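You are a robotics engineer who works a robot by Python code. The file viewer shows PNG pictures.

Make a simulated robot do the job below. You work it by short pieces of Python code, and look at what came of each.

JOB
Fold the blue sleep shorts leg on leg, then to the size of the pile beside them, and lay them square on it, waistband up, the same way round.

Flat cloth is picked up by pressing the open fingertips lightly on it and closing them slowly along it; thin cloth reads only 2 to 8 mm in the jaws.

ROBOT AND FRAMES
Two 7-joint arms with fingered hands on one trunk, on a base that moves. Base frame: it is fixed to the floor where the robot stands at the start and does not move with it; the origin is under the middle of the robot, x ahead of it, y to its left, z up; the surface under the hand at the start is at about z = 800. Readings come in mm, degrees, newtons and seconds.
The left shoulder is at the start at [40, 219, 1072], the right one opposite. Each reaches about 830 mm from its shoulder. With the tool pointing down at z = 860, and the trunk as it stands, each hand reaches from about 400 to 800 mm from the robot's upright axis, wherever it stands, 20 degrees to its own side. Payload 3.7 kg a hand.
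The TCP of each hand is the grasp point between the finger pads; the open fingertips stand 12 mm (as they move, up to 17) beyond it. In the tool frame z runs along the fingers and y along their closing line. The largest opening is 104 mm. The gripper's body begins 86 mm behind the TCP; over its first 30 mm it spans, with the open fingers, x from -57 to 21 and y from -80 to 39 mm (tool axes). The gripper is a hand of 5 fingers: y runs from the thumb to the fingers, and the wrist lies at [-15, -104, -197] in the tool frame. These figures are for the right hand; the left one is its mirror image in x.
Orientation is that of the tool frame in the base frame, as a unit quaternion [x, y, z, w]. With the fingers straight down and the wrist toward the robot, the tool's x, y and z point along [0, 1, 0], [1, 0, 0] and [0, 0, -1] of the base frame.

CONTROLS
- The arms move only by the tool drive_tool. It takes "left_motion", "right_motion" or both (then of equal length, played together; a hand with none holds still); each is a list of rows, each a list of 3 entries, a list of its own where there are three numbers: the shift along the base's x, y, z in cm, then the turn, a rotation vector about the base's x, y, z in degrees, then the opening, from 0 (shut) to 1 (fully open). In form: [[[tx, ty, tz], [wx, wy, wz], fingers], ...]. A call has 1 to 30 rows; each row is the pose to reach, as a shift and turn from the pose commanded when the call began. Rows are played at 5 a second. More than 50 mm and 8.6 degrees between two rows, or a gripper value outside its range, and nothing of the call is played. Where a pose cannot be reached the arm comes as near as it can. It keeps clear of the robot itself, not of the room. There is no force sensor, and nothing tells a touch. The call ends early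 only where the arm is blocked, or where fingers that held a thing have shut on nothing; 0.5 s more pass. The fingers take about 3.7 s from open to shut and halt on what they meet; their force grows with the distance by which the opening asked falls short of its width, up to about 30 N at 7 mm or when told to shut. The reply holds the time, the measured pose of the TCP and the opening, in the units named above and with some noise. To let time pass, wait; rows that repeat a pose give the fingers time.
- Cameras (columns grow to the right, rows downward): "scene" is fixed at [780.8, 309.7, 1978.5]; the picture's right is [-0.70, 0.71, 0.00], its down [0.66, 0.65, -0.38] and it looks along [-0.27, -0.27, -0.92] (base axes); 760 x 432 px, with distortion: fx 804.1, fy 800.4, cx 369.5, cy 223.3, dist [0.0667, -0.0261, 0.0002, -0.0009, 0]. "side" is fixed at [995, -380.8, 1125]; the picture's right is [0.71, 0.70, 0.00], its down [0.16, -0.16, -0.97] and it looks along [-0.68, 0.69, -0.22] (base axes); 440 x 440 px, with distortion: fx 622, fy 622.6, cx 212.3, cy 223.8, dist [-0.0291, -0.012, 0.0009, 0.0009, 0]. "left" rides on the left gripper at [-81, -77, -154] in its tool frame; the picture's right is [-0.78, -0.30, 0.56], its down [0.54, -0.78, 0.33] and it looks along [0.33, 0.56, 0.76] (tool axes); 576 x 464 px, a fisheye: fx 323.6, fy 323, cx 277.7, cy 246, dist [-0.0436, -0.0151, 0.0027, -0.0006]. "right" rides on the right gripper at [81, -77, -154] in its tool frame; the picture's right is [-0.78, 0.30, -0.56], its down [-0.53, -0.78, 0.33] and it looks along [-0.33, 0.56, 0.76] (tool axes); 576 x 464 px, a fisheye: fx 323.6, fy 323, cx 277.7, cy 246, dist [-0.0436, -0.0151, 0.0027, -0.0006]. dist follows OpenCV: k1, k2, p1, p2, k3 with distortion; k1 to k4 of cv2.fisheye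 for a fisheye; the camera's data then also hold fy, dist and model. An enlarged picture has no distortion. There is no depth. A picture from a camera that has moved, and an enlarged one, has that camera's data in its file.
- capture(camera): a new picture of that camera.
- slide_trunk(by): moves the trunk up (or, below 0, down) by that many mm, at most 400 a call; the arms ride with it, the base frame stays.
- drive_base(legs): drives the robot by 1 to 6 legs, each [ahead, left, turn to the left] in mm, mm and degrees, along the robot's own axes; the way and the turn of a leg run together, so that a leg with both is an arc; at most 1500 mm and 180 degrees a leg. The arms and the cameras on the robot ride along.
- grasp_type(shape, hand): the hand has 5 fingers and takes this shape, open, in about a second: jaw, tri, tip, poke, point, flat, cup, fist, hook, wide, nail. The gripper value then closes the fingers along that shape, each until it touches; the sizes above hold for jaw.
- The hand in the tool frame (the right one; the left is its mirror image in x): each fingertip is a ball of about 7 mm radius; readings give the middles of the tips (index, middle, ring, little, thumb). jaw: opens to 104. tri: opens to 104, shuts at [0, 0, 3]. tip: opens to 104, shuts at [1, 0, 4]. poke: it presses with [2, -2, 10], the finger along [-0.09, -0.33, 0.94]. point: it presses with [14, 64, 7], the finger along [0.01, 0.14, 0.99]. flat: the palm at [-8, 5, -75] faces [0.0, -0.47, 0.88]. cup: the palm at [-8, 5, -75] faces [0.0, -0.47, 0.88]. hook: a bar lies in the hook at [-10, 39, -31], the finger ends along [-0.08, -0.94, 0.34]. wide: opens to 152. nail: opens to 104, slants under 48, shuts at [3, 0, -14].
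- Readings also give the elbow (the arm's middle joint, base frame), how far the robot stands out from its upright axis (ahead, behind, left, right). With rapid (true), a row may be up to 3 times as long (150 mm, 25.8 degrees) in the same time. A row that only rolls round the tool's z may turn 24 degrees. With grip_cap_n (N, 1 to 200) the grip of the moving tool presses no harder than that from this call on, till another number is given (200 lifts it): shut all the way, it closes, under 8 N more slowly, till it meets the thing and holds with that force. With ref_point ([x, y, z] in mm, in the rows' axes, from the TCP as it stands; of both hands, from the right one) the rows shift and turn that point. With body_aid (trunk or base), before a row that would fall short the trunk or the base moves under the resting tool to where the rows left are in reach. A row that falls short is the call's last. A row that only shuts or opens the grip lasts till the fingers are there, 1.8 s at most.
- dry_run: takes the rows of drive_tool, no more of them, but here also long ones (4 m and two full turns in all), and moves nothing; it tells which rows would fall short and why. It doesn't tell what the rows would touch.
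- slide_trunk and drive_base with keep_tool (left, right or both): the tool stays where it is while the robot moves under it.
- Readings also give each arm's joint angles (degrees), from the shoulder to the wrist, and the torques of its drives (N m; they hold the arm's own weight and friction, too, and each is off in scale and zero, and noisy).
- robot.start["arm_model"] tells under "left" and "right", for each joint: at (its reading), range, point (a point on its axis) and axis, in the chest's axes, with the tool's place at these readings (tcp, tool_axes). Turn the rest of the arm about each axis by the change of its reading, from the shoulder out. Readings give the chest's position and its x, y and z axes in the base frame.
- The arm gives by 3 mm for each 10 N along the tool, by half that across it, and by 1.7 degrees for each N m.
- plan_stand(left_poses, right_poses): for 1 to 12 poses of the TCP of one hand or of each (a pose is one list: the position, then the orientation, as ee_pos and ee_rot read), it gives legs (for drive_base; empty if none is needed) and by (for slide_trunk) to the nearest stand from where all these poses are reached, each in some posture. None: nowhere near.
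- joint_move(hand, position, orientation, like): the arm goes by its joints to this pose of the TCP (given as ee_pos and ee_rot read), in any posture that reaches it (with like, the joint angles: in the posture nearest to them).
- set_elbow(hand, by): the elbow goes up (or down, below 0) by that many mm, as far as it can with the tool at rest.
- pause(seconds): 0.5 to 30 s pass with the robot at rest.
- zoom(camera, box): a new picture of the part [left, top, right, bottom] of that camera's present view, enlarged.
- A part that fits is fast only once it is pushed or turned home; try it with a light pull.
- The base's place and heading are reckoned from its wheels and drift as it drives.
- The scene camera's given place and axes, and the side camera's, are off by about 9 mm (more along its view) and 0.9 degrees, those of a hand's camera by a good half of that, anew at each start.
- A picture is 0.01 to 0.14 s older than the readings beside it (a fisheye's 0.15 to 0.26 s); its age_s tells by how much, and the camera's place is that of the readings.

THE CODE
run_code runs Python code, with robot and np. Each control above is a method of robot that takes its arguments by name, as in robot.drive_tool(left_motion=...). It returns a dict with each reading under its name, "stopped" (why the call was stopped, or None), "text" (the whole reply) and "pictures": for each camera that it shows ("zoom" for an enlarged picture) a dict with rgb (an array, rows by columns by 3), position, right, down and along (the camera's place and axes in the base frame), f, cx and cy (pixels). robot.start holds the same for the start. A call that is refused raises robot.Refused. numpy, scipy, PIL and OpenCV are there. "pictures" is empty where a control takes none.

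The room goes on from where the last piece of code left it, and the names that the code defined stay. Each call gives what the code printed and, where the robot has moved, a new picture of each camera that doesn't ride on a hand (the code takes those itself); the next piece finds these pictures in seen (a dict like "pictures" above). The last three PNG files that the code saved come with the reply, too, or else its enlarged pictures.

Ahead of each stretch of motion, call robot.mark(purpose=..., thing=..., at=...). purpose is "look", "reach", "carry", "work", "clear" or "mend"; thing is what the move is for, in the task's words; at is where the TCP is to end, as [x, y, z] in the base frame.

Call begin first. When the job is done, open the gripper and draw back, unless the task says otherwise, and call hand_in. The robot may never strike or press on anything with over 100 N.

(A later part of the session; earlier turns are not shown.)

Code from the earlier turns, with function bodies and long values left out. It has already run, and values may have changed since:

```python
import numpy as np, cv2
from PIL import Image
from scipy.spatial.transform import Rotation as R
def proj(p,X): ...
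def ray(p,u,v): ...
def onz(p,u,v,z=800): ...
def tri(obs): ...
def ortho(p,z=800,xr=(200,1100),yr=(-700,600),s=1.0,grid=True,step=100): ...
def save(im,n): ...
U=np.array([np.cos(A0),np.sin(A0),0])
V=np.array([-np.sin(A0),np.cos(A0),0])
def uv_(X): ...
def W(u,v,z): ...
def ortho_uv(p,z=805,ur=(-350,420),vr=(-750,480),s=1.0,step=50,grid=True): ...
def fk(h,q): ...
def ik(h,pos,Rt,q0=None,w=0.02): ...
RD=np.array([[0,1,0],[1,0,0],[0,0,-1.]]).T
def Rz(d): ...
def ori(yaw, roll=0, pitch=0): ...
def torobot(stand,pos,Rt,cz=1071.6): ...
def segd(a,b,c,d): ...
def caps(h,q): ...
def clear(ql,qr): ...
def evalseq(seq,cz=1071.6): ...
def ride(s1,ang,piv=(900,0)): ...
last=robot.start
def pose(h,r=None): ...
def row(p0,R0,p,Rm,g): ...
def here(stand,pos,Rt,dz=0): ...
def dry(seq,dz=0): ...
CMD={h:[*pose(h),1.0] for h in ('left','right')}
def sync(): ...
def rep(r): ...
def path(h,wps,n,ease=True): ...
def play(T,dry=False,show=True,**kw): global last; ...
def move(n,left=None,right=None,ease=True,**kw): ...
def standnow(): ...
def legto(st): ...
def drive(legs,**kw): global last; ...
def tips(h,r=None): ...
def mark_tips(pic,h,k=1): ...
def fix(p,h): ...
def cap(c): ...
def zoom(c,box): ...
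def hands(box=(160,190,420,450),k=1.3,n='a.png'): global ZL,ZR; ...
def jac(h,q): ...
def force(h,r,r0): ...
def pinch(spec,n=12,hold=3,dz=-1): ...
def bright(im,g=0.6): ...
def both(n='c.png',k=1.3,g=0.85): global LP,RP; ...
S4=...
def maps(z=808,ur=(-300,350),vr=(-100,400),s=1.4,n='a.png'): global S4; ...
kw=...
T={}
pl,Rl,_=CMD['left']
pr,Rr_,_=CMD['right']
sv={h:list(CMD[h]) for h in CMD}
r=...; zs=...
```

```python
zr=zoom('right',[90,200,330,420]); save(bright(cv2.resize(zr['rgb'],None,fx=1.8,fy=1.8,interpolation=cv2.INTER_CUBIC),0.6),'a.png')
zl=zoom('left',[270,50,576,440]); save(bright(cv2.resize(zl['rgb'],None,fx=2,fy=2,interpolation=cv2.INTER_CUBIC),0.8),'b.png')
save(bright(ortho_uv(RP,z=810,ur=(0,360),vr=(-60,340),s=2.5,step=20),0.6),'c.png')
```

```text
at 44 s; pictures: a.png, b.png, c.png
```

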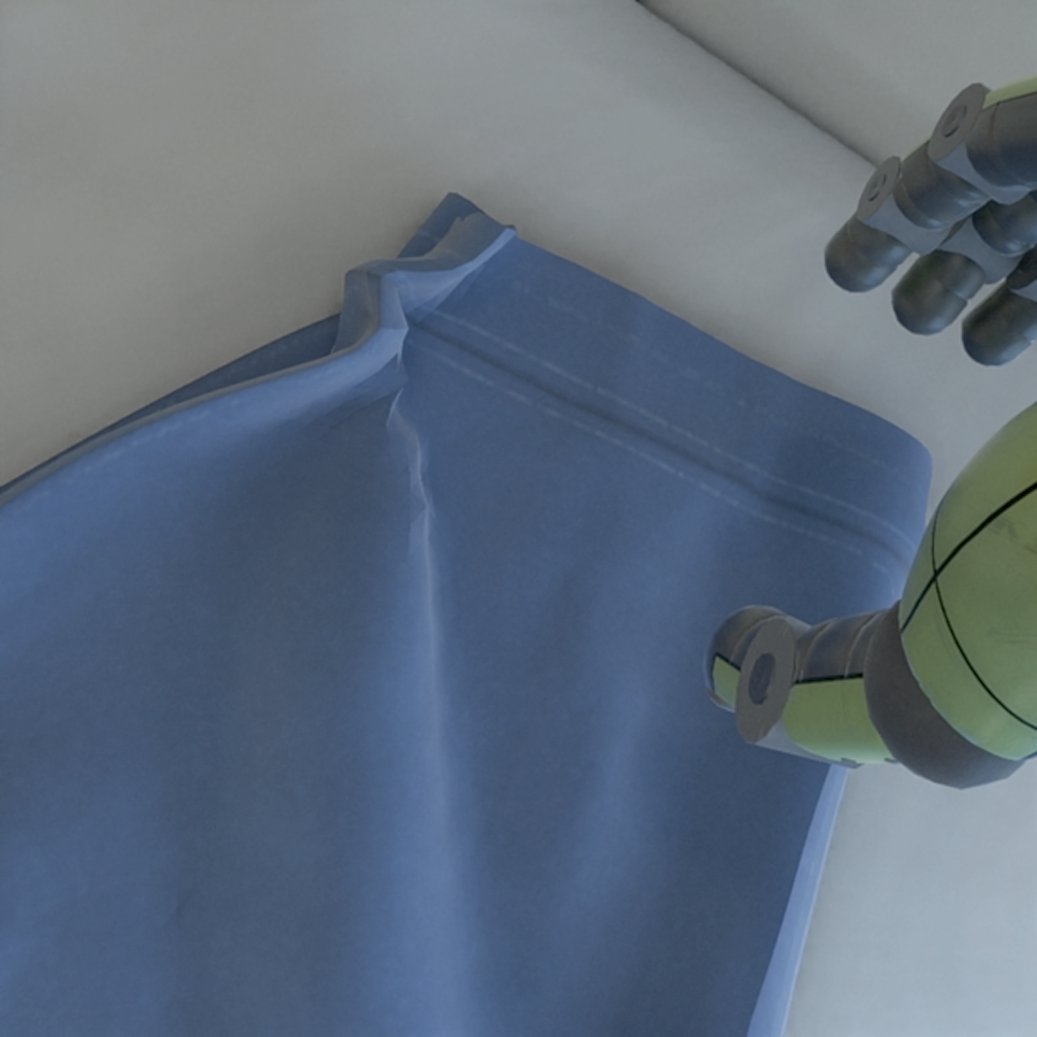

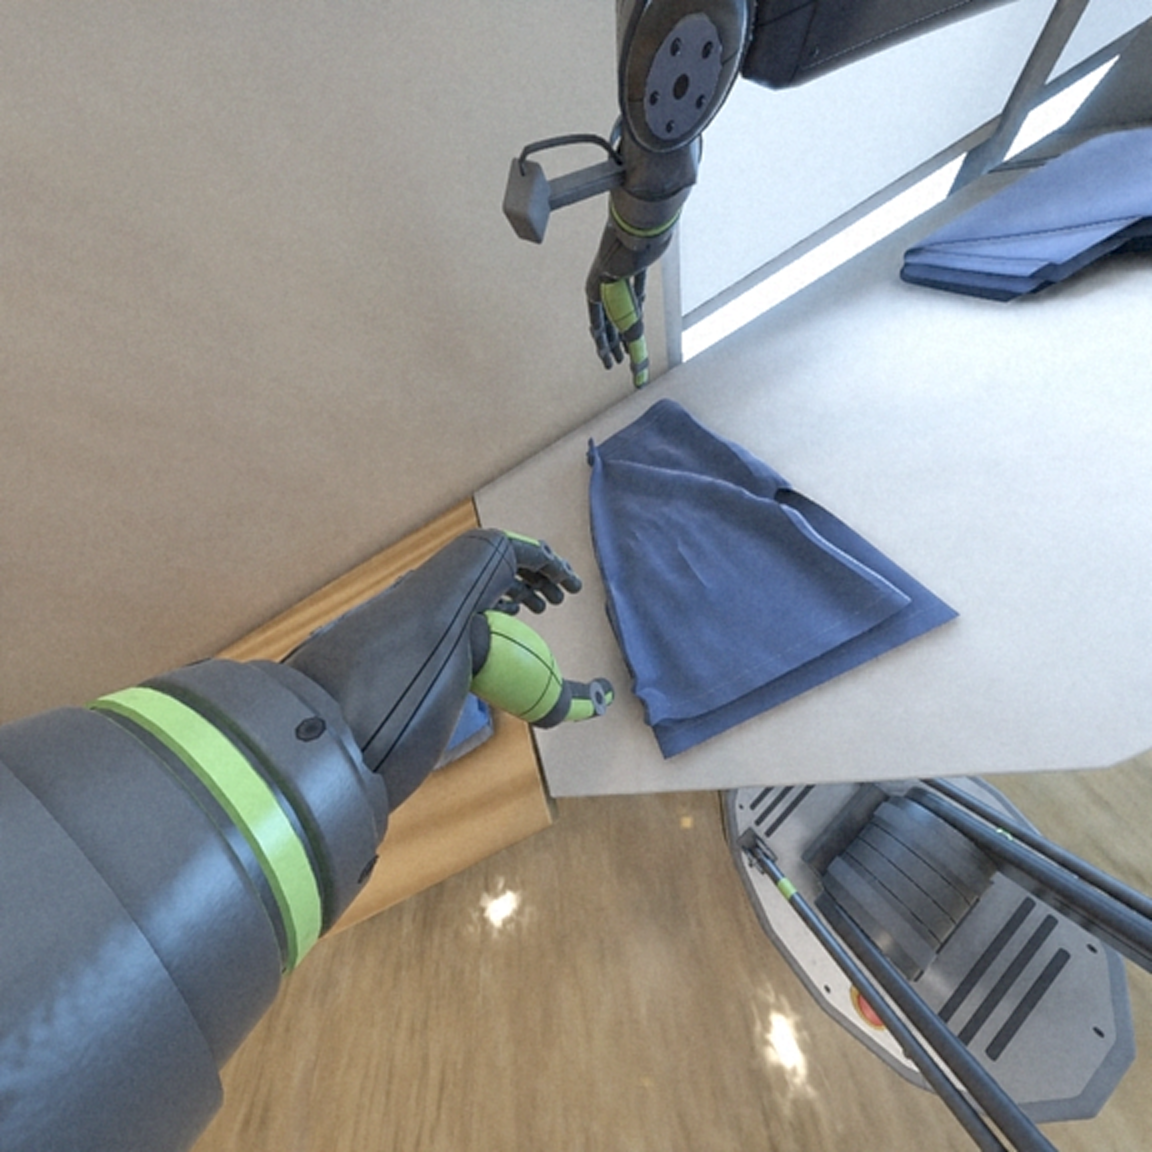

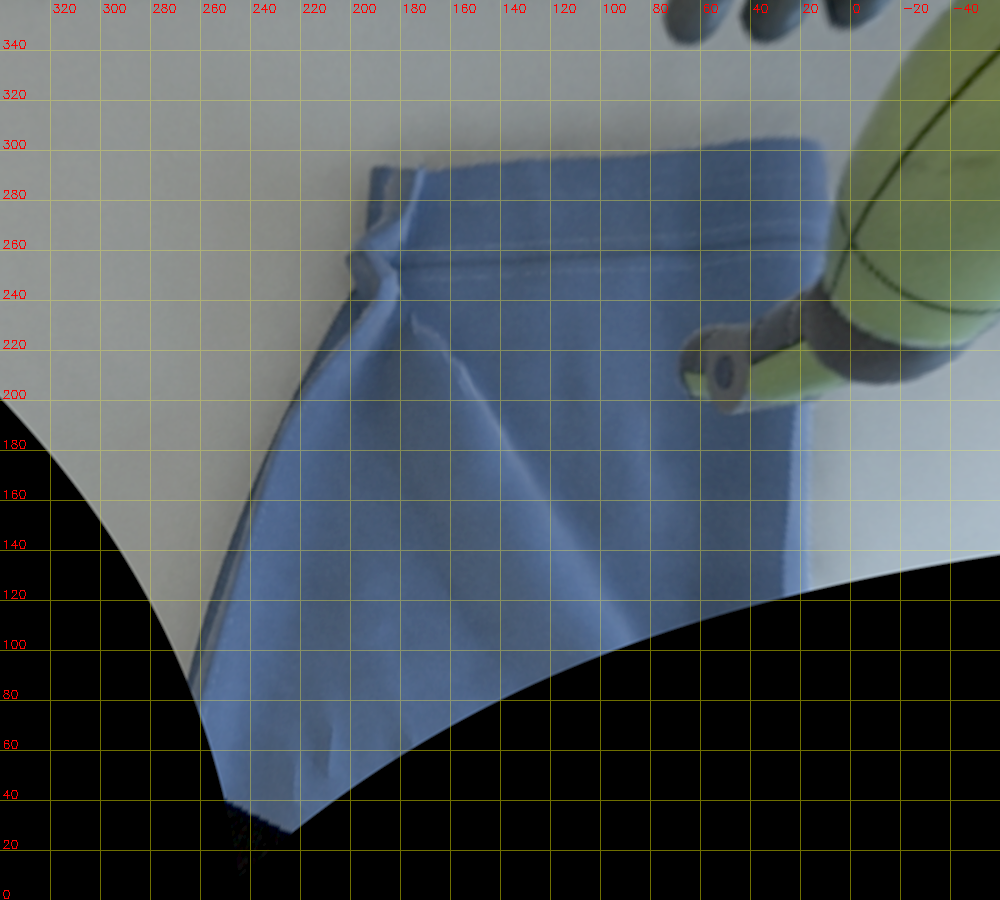

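```python
def ori2(h,yaw,tilt=0,pitch=0,lean=0):
    # tilt>0: about the closing line, index side down; pitch>0: thumb down; lean>0: wrist toward the robot (about v)
    s=1 if h=='right' else -1
    Rm=Rz(12.7+yaw)@R.from_euler('y',-pitch,degrees=True).as_matrix()@R.from_euler('x',-s*tilt,degrees=True).as_matrix()@RD
    return R.from_rotvec(-V*np.radians(lean)).as_matrix()@Rm
for h,y in (('right',72),('left',-72)):
    Rm=ori2(h,y,10,3); s=1 if h=='right' else -1
    print(h,[ (np.array([U,V,[0,0,1]])@Rm@np.array(t)).round(1) for t in ([6*s,28,4],[-11*s,28,4],[0,-28,3],[-15*s,-104,-197],[81*s,-77,-154])])
def dry2(seq,dz=0,g=0.4):
    ml=[row(*pose('left'),*here(st,W(*l[0]),l[1],dz),g) for st,l,r in seq]
    mr=[row(*pose('right'),*here(st,W(*r[0]),r[1],dz),g) for st,l,r in seq]
    return robot.dry_run(left_motion=ml,right_motion=mr)['text'].split('left fingertips')[0]
for u0 in (-420,-440):
  st=(u0,100,0); sb=(-610,100,0)
  seq=[(st,((270,175,890),ori2('left',-72,10,3)),((275,25,890),ori2('right',72,10,2))),
     (st,((272,174,811),ori2('left',-72,10,3)),((277,25,811),ori2('right',72,10,2))),
     (st,((278,153,811),ori2('left',-72,10,3)),((283,46,811),ori2('right',72,10,2))),
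     (st,((20,165,1060),ori2('left',-72,10,3,20)),((20,32,1060),ori2('right',72,10,2,20))),
     (sb,((20,165,1060),ori2('left',-72,10,3,20)),((20,32,1060),ori2('right',72,10,2,20))),
     (sb,((-225,165,835),ori2('left',-72,10,3,35)),((-225,32,835),ori2('right',72,10,2,35)))]
  print(u0,dry2(seq))
```

```text
right [array([ 3.8, 28.5, -3.5]), array([19.6, 23.1, -0.6]), array([ -8.1, -26.6,  -4.4]), array([ -53.8, -102.6,  190.9]), array([-127.3,  -47.1,  133.4])]
left [array([  3.8, -28.5,  -3.5]), array([ 19.6, -23.1,  -0.6]), array([-8.1, 26.6, -4.4]), array([-53.8, 102.6, 190.9]), array([-127.3,   47.1,  133.4])]
-420 right hand would fall short: row 3, 6 (row 3: the arm is stretched; short by 19.0 mm and 0.0 degrees; the last pose is in reach with the trunk moved by 50.0 mm; with body_aid the robot looks for a place from which the rows are in reach)

-440 left hand would fall short: row 1, 2, 3 (row 1: the arm is stretched; short by 7.0 mm and 1.0 degrees; the last pose is in reach with the trunk moved by 50.0 mm; with body_aid the robot looks for a place from which the rows are in reach)
right hand would fall short: row 1, 2, 3, 6 (row 1: the arm is stretched; short by 8.0 mm and 6.0 degrees; the last pose is in reach with the trunk moved by 50.0 mm; with body_aid the robot looks for a place from which the rows are in reach)
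at 44 s; pictures: scene, side
```

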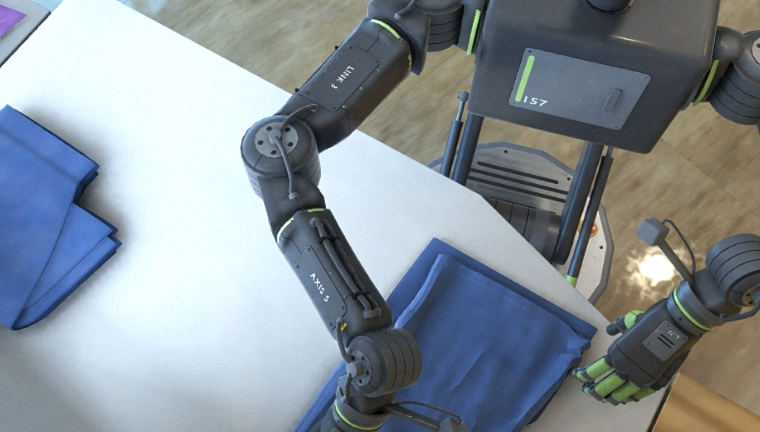

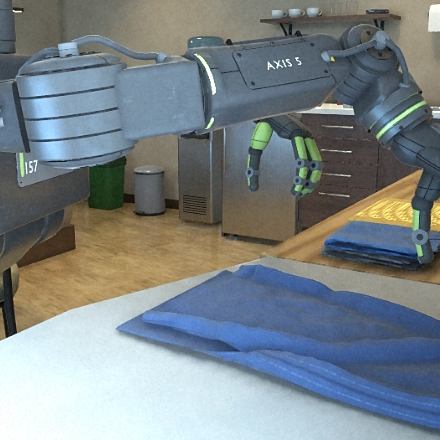

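```python
zs=zoom('side',[0,150,200,350]); im=zs['rgb'].copy()
c=np.array(last['chest position']); ax=np.array(last['chest axes']).T
for x in (0,50,100):
    for z in (800,850):
        for y,col in ((100,(255,0,0)),(-100,(0,255,0))):
            X=c+ax@np.array([x,y,z-c[2]]); q=proj(zs,X)
            cv2.circle(im,(int(q[0]),int(q[1])),2,col,-1)
save(cv2.resize(im,None,fx=2,fy=2,interpolation=cv2.INTER_CUBIC),'a.png')
for u0,ub in ((-395,-610),(-400,-640)):
  st=(u0,98,0); sb=(ub,98,0)
  seq=[(st,((270,175,890),ori2('left',-72,10,3)),((275,25,890),ori2('right',72,10,2))),
     (st,((272,174,811),ori2('left',-72,10,3)),((277,25,811),ori2('right',72,10,2))),
     (st,((278,153,811),ori2('left',-72,10,3)),((283,46,811),ori2('right',72,10,2))),
     (st,((20,165,1060),ori2('left',-72,10,3,15)),((20,32,1060),ori2('right',72,10,2,15))),
     (sb,((20,165,1060),ori2('left',-72,10,3,15)),((20,32,1060),ori2('right',72,10,2,15))),
     (sb,((-100,165,950),ori2('left',-72,10,3,25)),((-100,32,950),ori2('right',72,10,2,25))),
     (sb,((-225,165,835),ori2('left',-72,10,3,30)),((-225,32,835),ori2('right',72,10,2,30)))]
  print(u0,dry2(seq))
```

```text
-395 every row is in reach

-400 every row is in reach
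at 44 s; pictures: scene, side, a.png
```

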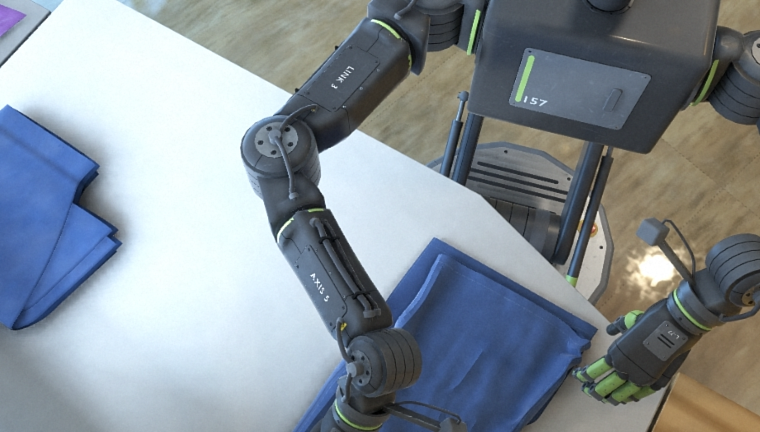

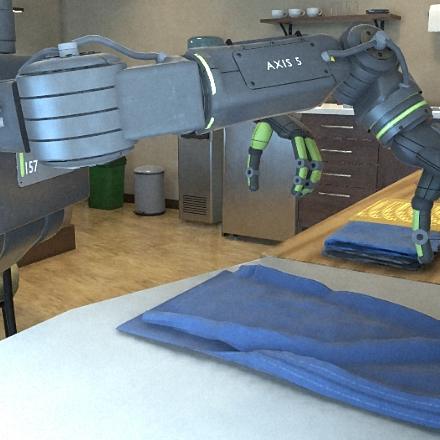

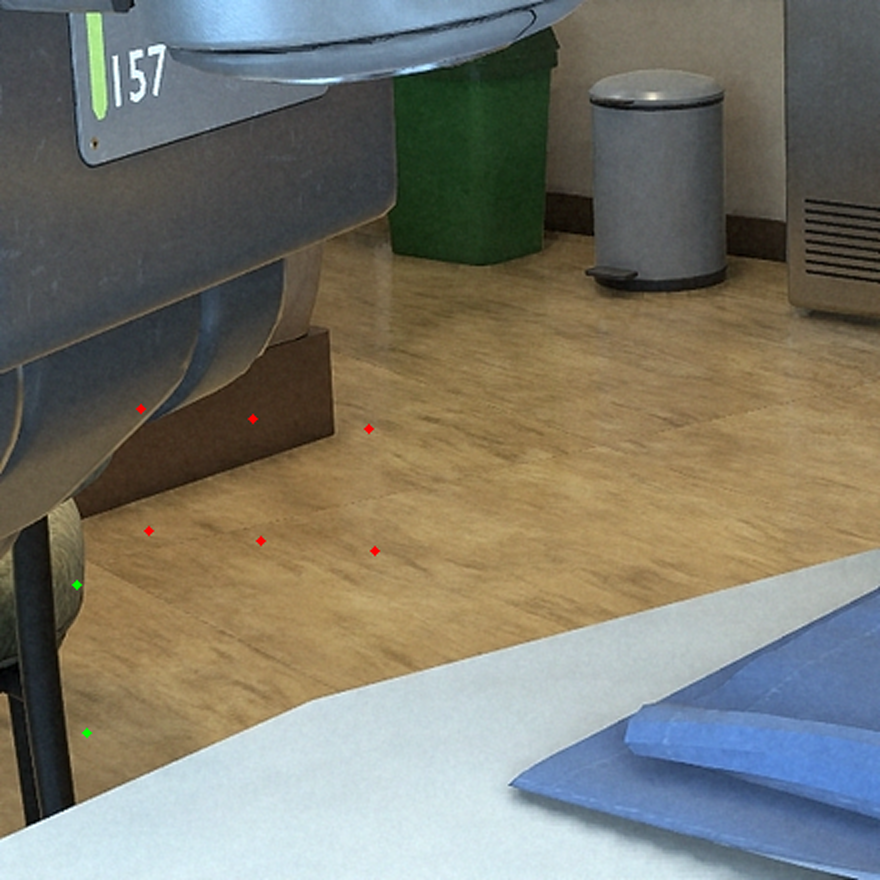

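```python
robot.mark(purpose='reach',thing='blue sleep shorts, both ends of the waistband',at=W(272,174,812).tolist())
lg=legto((-397,98,0)); print(lg)
r=drive([lg])
kw=dict(left=[(W(150,200,925),ori2('left',-48,8,2),0.5),(W(268,176,860),ori2('left',-72,10,3),0.42)],right=[(W(272,-15,905),ori2('right',35,5,2),0.5),(W(273,24,860),ori2('right',72,10,2),0.42)])
r=move(15,dry=True,**kw)
if 'every row is in reach' in r['text']:
    r=move(15,**kw); both(g=0.65)
    save(bright(np.hstack([ortho_uv(p,z=808,ur=(140,360),vr=(-40,260),s=2.5,step=20) for p in (LP,RP)]),0.6),'a.png')
    print(np.array([uv_(x) for x in tips('left')]),np.array([uv_(x) for x in tips('right')]))
```

```text
[82.30476795800561, -7.254493835001485, -16.130876208835346]
t 45.8 stopped None
left uv [ 29.4 205.  949.8] err [0. 0. 0.] aerr 0.0 w 61.3 elb [-167.  570. 1090.] q [ 94.  57. -81. 127.  77. -64.  58.] tq [11.4, -0.03, 6.54, -1.02, -0.65, 0.49, 0.12]
right uv [278.5 -69.3 939.4] err [0. 0. 0.] aerr 0.0 w 61.0 elb [ -61. -244. 1093.] q [ 94.  26. -85.  71.  55. -77.  63.] tq [17.04, 0.08, 5.05, 1.31, -0.98, 0.25, 0.01]
stand [-397.3   95.1] 0.1 [159.5, 75.4, 12.9] [164.0, 77.1, 1073.0]
every row is in reach

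t 49.3 stopped None
left uv [268.  175.9 860. ] err [ 0.  -0.1  0. ] aerr 0.2 w 43.7 elb [ -53.  406. 1040.] q [ 83.  20. -77.  51. 101. -58. -51.] tq [19.39, -0.44, 5.18, 1.39, 0.24, 0.61, 0.25]
right uv [273.1  24.5 859.5] err [-0.   0.5 -0.5] aerr 0.3 w 44.0 elb [ -48. -197. 1031.] q [ 81.  17. -71.  48.  94. -62. -52.] tq [17.92, 0.2, 4.12, 3.26, 0.59, 0.62, 0.01]
[[272.8 146.  857. ]
 [287.5 151.1 858.9]
 [302.3 156.  865.2]
 [316.3 158.5 880.5]
 [260.  203.2 855.7]] [[276.6  53.3 854.7]
 [293.8  48.3 858. ]
 [307.4  44.5 864.4]
 [321.1  41.9 879.7]
 [264.3  -4.3 855.5]]
at 49 s; pictures: scene, side, c.png, a.png
```

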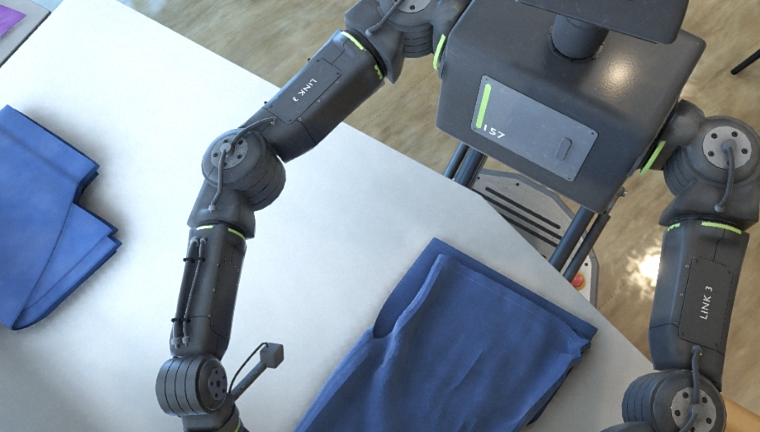

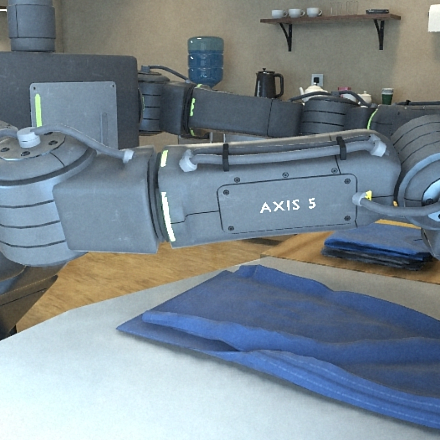

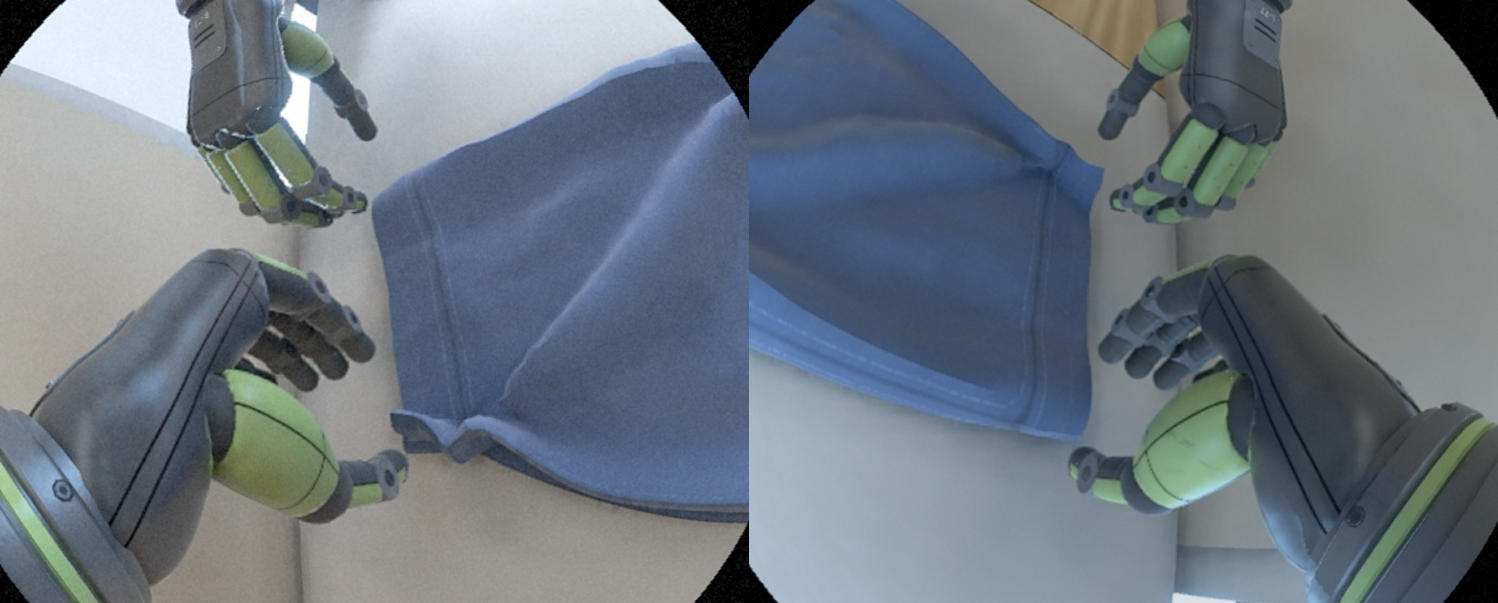

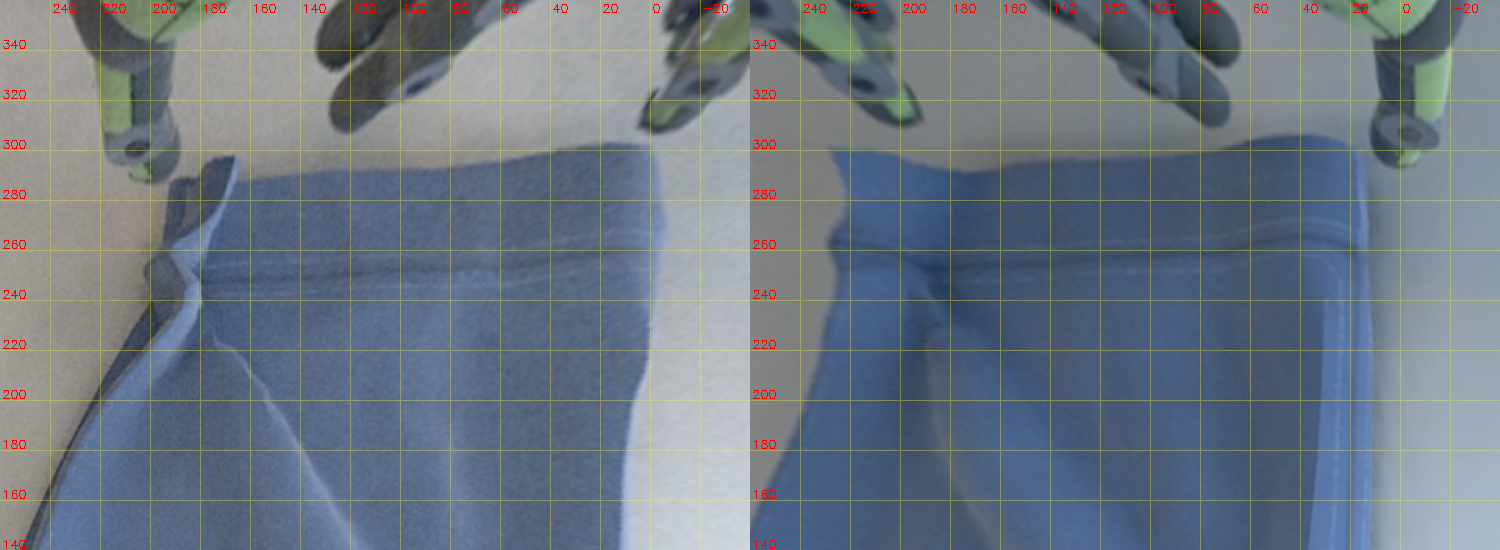

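```python
r0=last
r=move(6,left=[(W(269,178,811.5),ori2('left',-72,10,3),0.42)],right=[(W(274,29,812.5),ori2('right',72,10,2),0.42)])
print([force(h,r,r0).round(1) for h in ('left','right')],r['left_fingertips'],r['right_fingertips'])
print(np.array([uv_(x) for x in tips('left')]),np.array([uv_(x) for x in tips('right')]))
hands(box=(190,200,400,410)); save(bright(np.array(Image.open('a.png')),0.7),'a.png')
```

```text
t 51.0 stopped None
left uv [269.3 177.4 813. ] err [ 0.4 -0.5  1.5] aerr 0.3 w 43.7 elb [ -55.  401. 1014.] q [ 78.  19. -76.  49. 100. -55. -55.] tq [17.49, -0.77, 5.01, 0.51, 0.23, 0.37, 0.02]
right uv [273.9  28.7 813.4] err [-0.  -0.3  0.9] aerr 0.2 w 44.0 elb [ -50. -190. 1011.] q [ 77.  15. -73.  45.  96. -58. -55.] tq [16.28, -0.2, 3.91, 2.88, 0.69, 0.45, -0.09]
[array([-0.1,  0.4,  2.7]), array([ 0.1, -0.8,  2.2])] [[-5.5, 29.7, 3.6], [10.2, 29.5, 4.4], [26.6, 29.8, 1.0], [43.1, 32.5, -11.5], [0.4, -28.6, 3.0]] [[6.3, 27.9, 4.1], [-11.8, 29.0, 4.6], [-26.8, 29.7, 0.7], [-43.1, 32.0, -11.9], [0.0, -30.2, 3.0]]
[[274.1 147.5 810.1]
 [288.8 152.7 812. ]
 [303.6 157.6 818.2]
 [317.6 160.2 833.5]
 [261.3 204.7 808.6]] [[ 2.773e+02  5.710e+01  8.092e+02]
 [ 2.946e+02  5.260e+01  8.119e+02]
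 [ 3.082e+02  4.870e+01  8.183e+02]
 [ 3.220e+02  4.610e+01  8.336e+02]
 [ 2.652e+02 -1.000e-01  8.094e+02]]
at 51 s; pictures: scene, side, a.png
```

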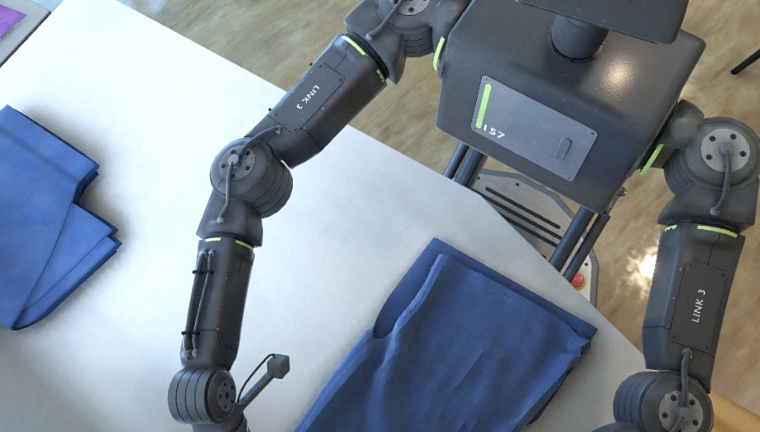

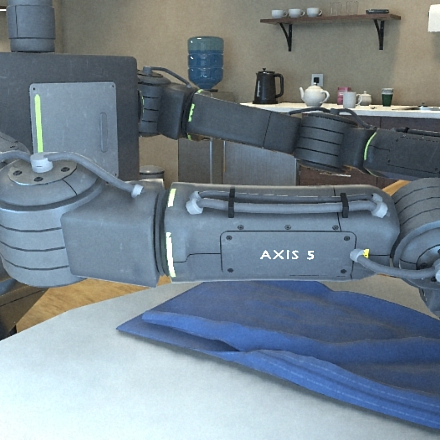

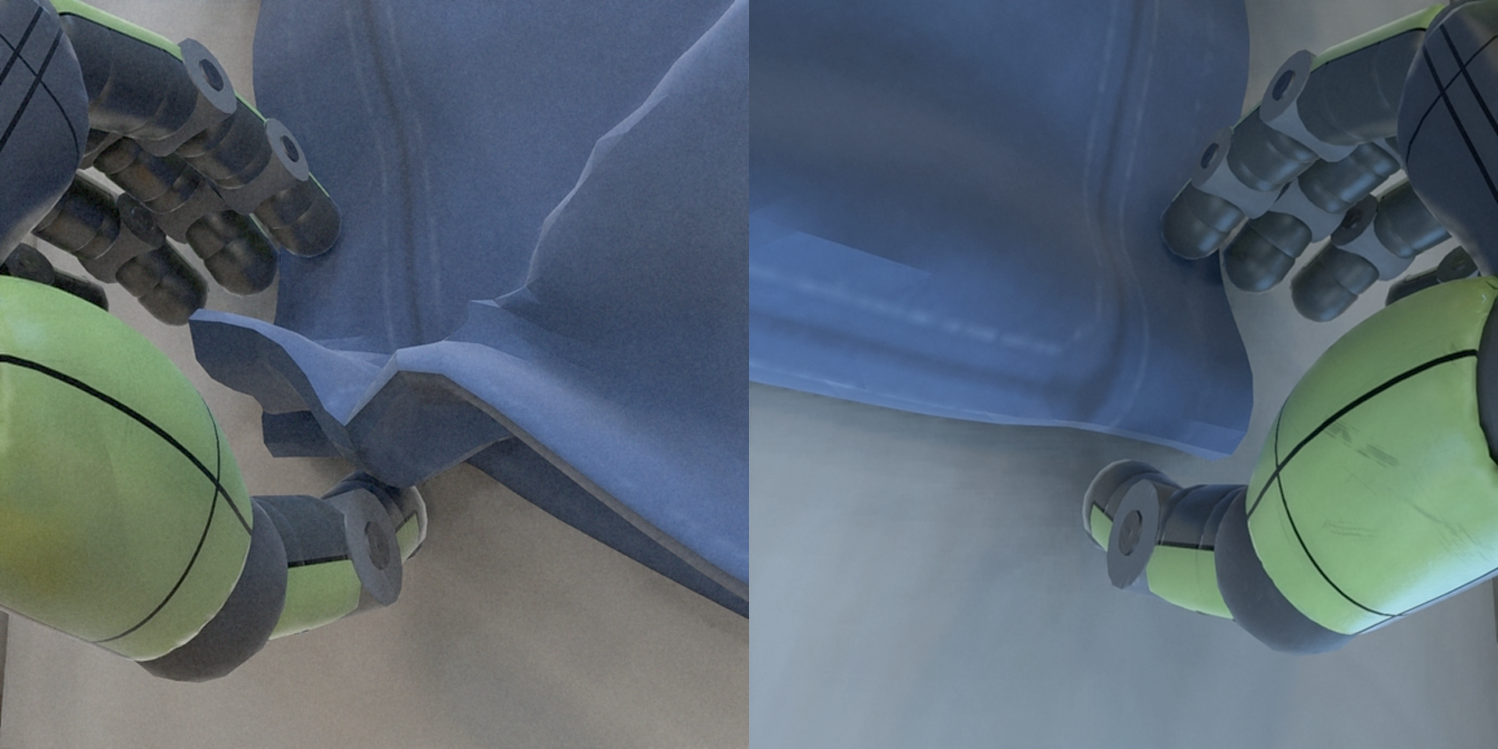

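```python
r=pinch({'left':CMD['left'][1][:,1]*np.array([1,1,0])*17,'right':CMD['right'][1][:,1]*np.array([1,1,0])*17},n=10,hold=3,dz=-1.5)
print([force(h,r,r0).round(1) for h in ('left','right')],r['left_fingertips'],r['right_fingertips'])
hands(box=(190,200,400,410)); save(bright(np.array(Image.open('a.png')),0.7),'a.png')
```

```text
t 54.1 stopped None
left uv [274.8 161.5 813.2] err [ 0.6 -0.2  3.2] aerr 0.3 w 4.9 elb [ -50.  384. 1018.] q [ 79.  16. -78.  45. 101. -55. -56.] tq [15.26, -0.22, 2.46, 1.02, -0.15, 0.06, 0.09]
right uv [279.8  45.4 813.1] err [0.5 0.4 2.1] aerr 0.2 w 5.1 elb [ -46. -168. 1013.] q [ 78.  12. -72.  40.  96. -58. -56.] tq [14.67, -0.07, 2.4, 3.0, 0.02, 0.07, -0.08]
[array([-0.1,  0.2,  6.9]), array([ 0.1, -0.1,  5.5])] [[-7.5, 12.4, 3.8], [10.9, 7.4, 3.0], [27.4, 5.3, 0.4], [43.3, 6.7, -12.2], [0.3, 2.9, -1.7]] [[16.1, 9.0, 3.3], [-11.8, 5.8, 1.8], [-26.5, 6.0, 0.7], [-42.4, 8.0, -11.8], [2.6, 4.0, -3.2]]
at 54 s; pictures: scene, side, a.png
```

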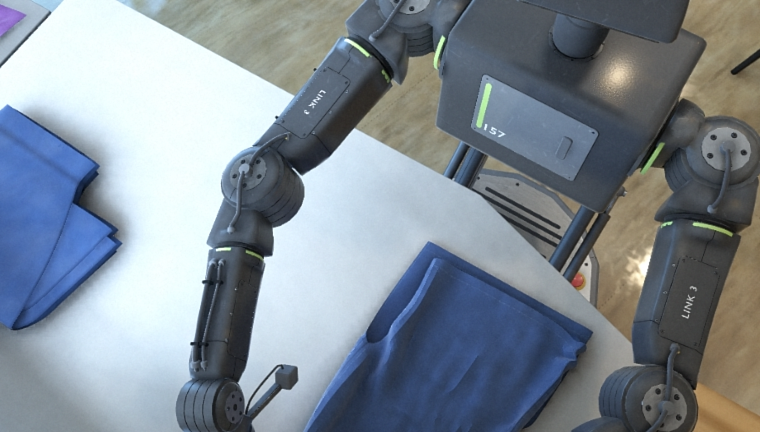

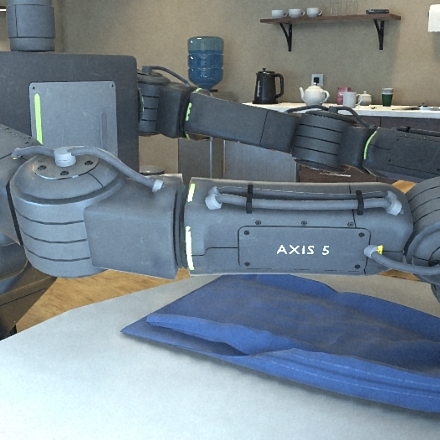

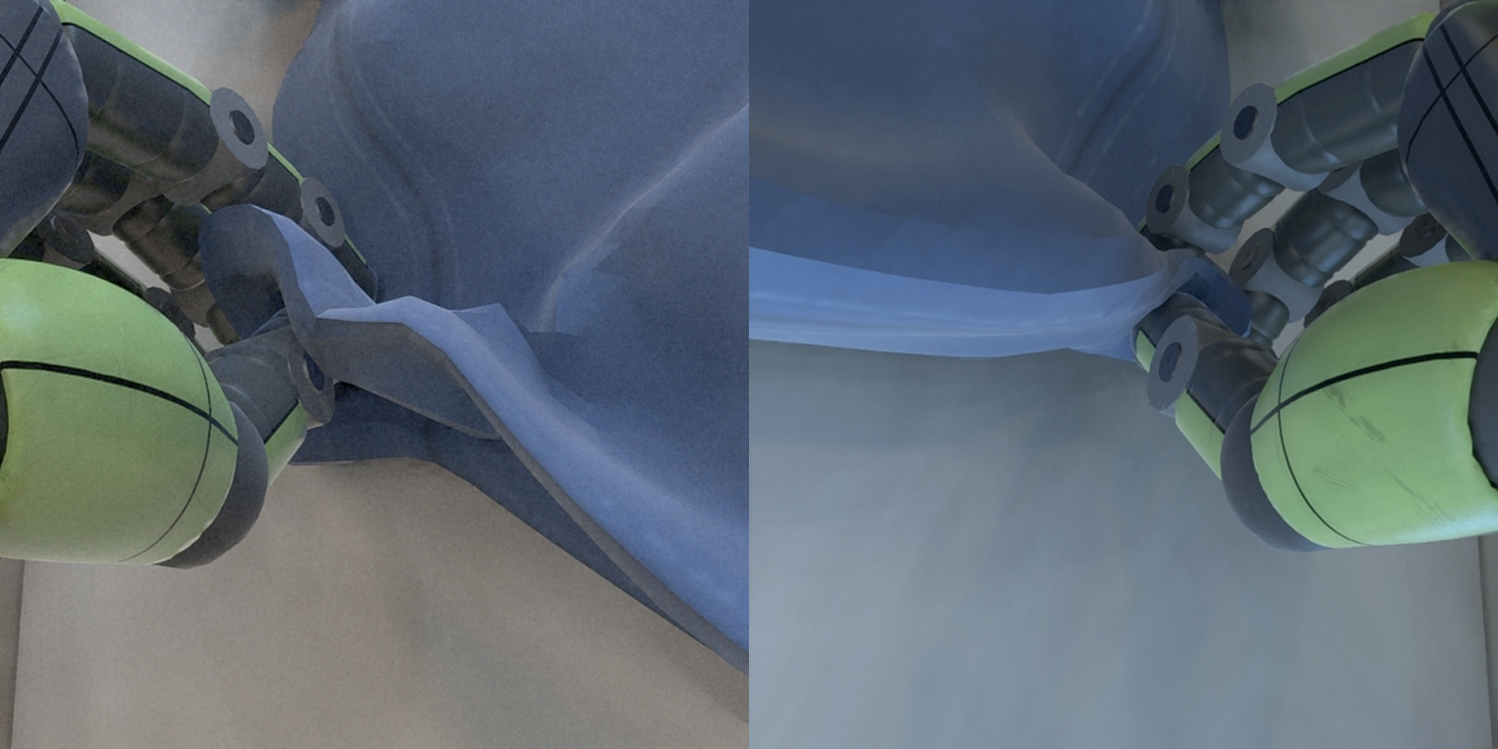

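```python
robot.mark(purpose='mend',thing='blue sleep shorts, outer end of the waistband, both halves',at=W(272,172,812).tolist())
r=move(9,left=[(W(273,174,817),ori2('left',-72,8,6),0.48)],ease=False)
print([force(h,r,r0).round(1) for h in ('left','right')],r['left_fingertips'],r['right_fingertips'])
print(np.array([uv_(x) for x in tips('left')]))
both(g=0.65)
hands(box=(190,200,400,410)); save(bright(np.array(Image.open('a.png')),0.7),'a.png')
save(bright(np.hstack([ortho_uv(p,z=803,ur=(140,360),vr=(-40,260),s=2.5,step=20) for p in (LP,RP)]),0.6),'b.png')
```

```text
t 56.4 stopped None
left uv [273.5 173.7 817.1] err [ 0.5 -0.2  0.1] aerr 0.3 w 49.7 elb [ -53.  392. 1014.] q [ 78.  18. -75.  44. 104. -57. -59.] tq [19.47, -0.51, 5.4, 1.14, 0.48, 0.41, 0.09]
right uv [280.4  44.9 813.6] err [1.2 0.1 2.6] aerr 0.2 w 1.1 elb [ -46. -169. 1014.] q [ 78.  12. -72.  40.  96. -57. -56.] tq [13.92, -0.73, 2.21, 3.13, 0.31, -0.19, -0.05]
[array([ 1.1, -0.2, -0.7]), array([ 1.4, -0.8,  6.1])] [[-5.4, 33.2, 3.4], [10.9, 32.5, 3.4], [27.0, 32.1, 1.2], [43.3, 35.1, -12.6], [-0.3, -32.8, 2.4]] [[9.4, 14.9, 5.5], [-11.3, 4.4, 2.3], [-26.6, 2.9, 1.3], [-41.6, 3.8, -11.8], [1.6, 5.6, -3.4]]
[[279.1 140.4 816.5]
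 [294.2 146.2 818.6]
 [308.8 151.8 822.9]
 [322.8 154.9 839. ]
 [263.6 204.5 811.3]]
at 57 s; pictures: scene, side, c.png, a.png, b.png
```

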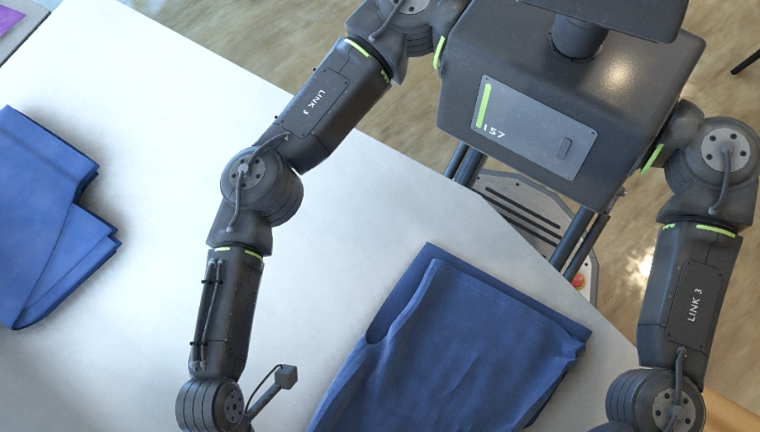

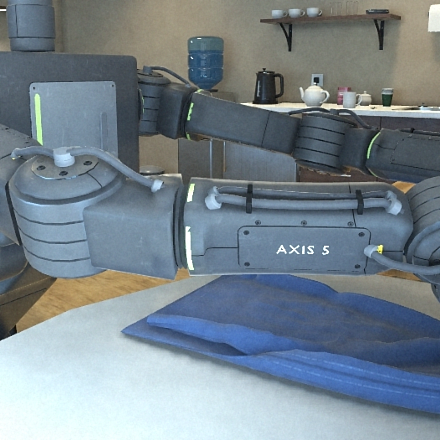

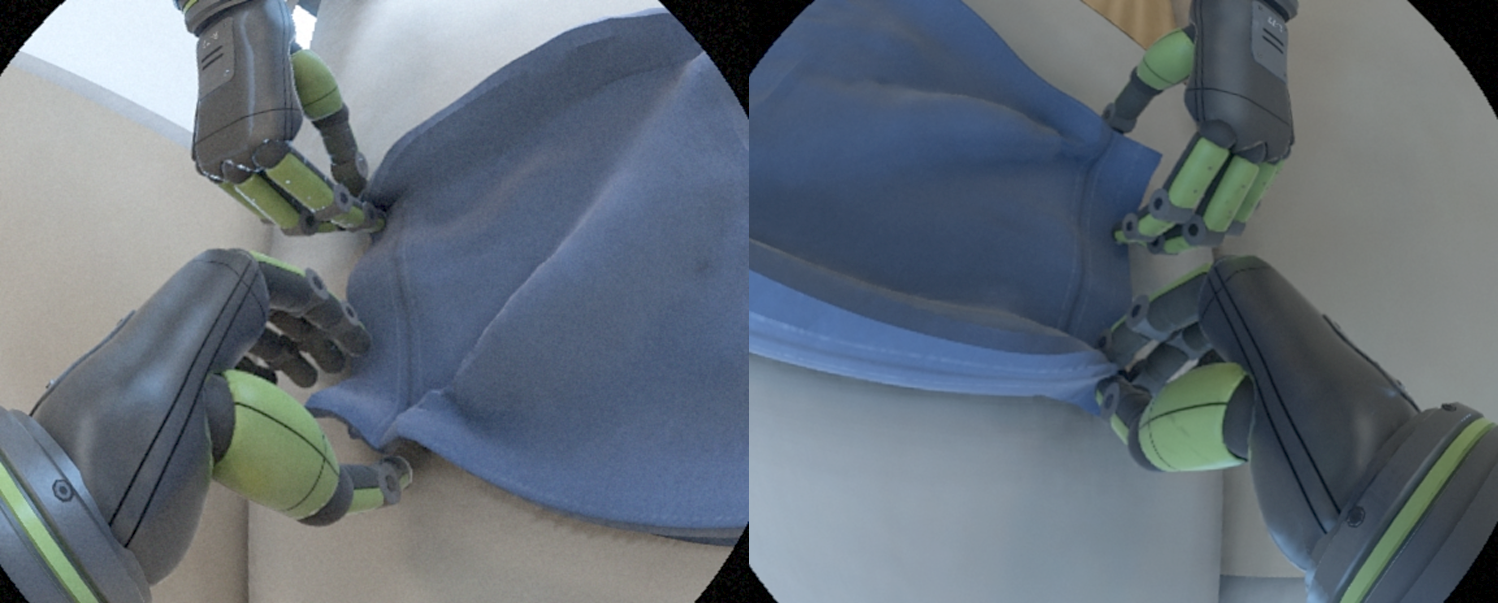

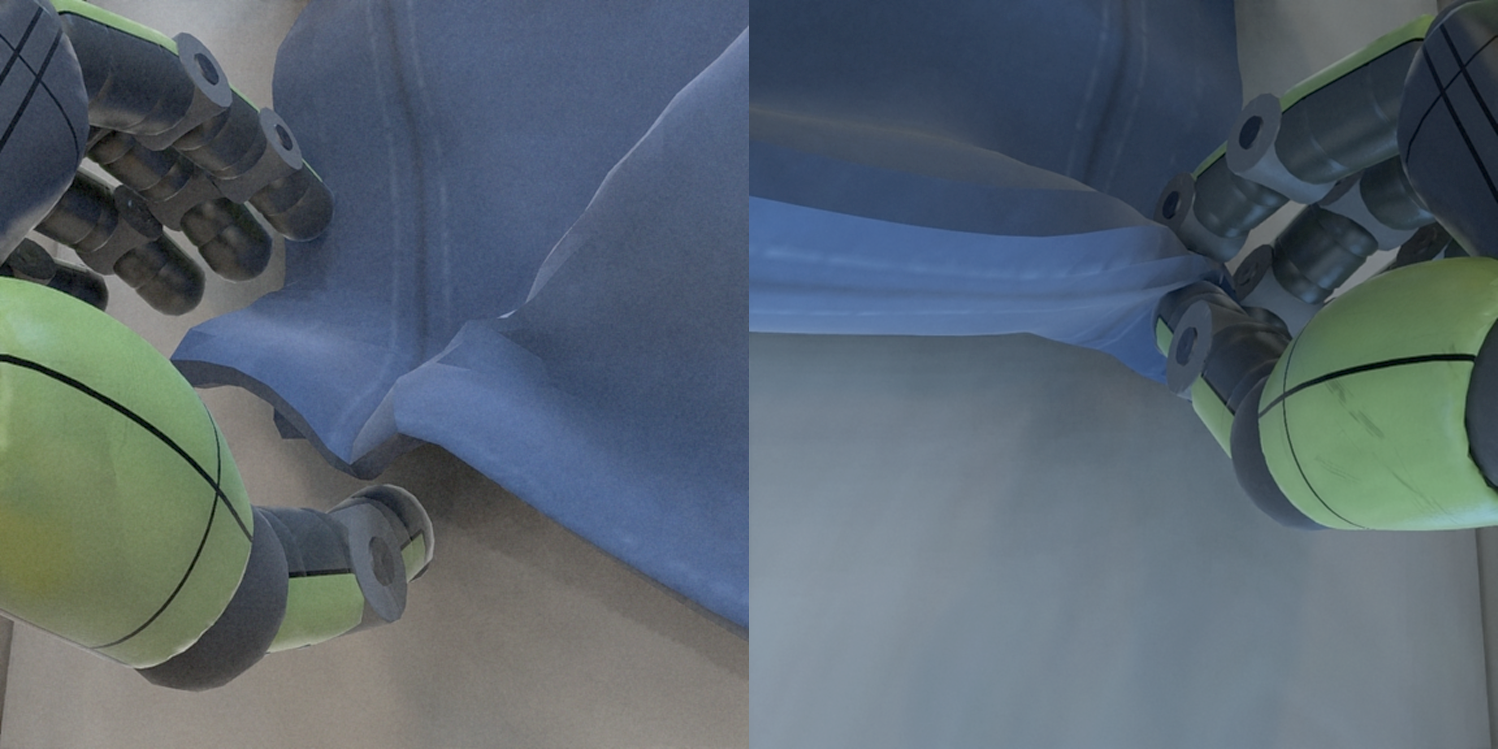

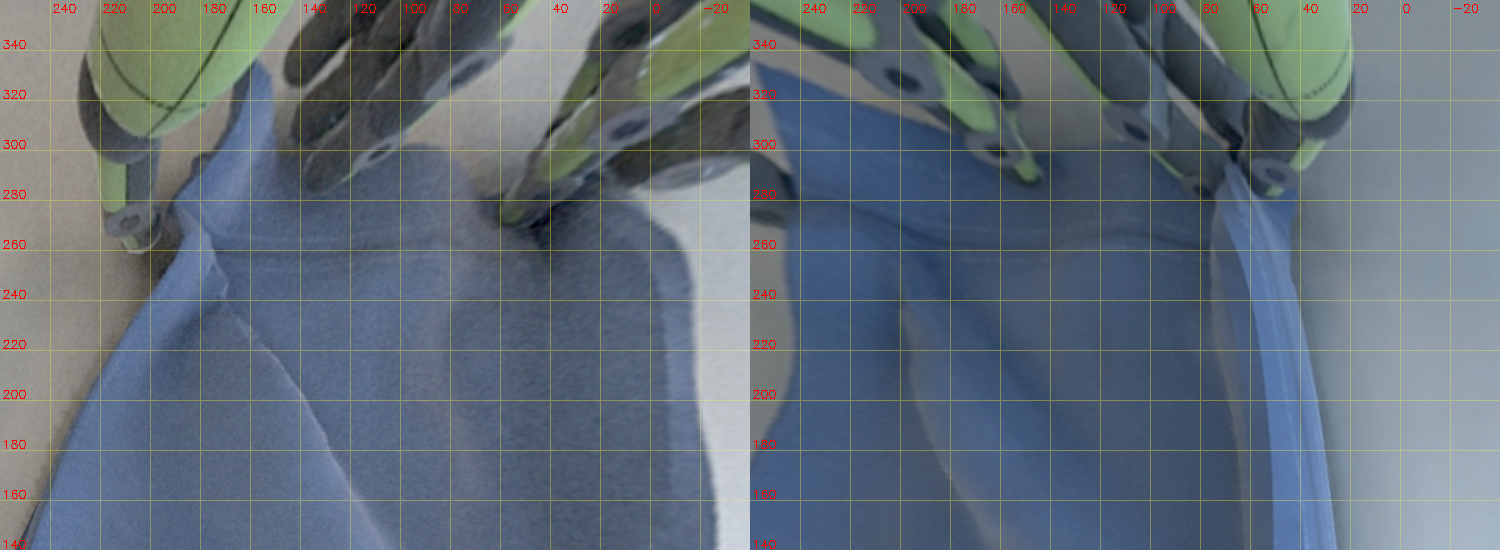

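```python
r=move(7,left=[(W(274,150,817),ori2('left',-72,8,6),0.45),(W(274,150,809.5),ori2('left',-72,8,6),0.45)])
print([force(h,r,r0).round(1) for h in ('left','right')],r['left_fingertips'],r['right_fingertips'])
print(np.array([uv_(x) for x in tips('left')]))
both(g=0.65)
hands(box=(190,200,400,410)); save(bright(np.array(Image.open('a.png')),0.6),'a.png')
```

```text
t 58.4 stopped None
left uv [274.3 149.3 811.3] err [ 0.5 -0.6  1.8] aerr 0.2 w 35.9 elb [ -50.  374. 1011.] q [ 77.  14. -74.  42. 103. -56. -59.] tq [16.98, -0.54, 4.23, 1.02, 0.22, 0.31, 0.07]
right uv [280.2  44.8 813.7] err [ 1.  -0.1  2.7] aerr 0.2 w 1.1 elb [ -46. -169. 1013.] q [ 78.  12. -72.  40.  96. -57. -56.] tq [14.0, -1.17, 2.35, 2.68, 0.37, -0.2, -0.11]
[array([0.3, 0.6, 3.5]), array([ 1.3, -1.1,  6.1])] [[-4.7, 25.0, 3.9], [11.1, 25.5, 4.0], [27.0, 20.6, 0.4], [43.2, 22.4, -11.4], [-0.6, -25.1, 3.6]] [[9.4, 14.9, 5.5], [-11.3, 4.4, 2.3], [-26.6, 2.9, 1.3], [-41.6, 3.8, -11.8], [1.6, 5.6, -3.4]]
[[278.2 124.  809.5]
 [293.2 128.5 811.6]
 [306.  138.4 816.8]
 [319.9 142.5 830.8]
 [266.7 172.7 805. ]]
at 58 s; pictures: scene, side, c.png, a.png
```

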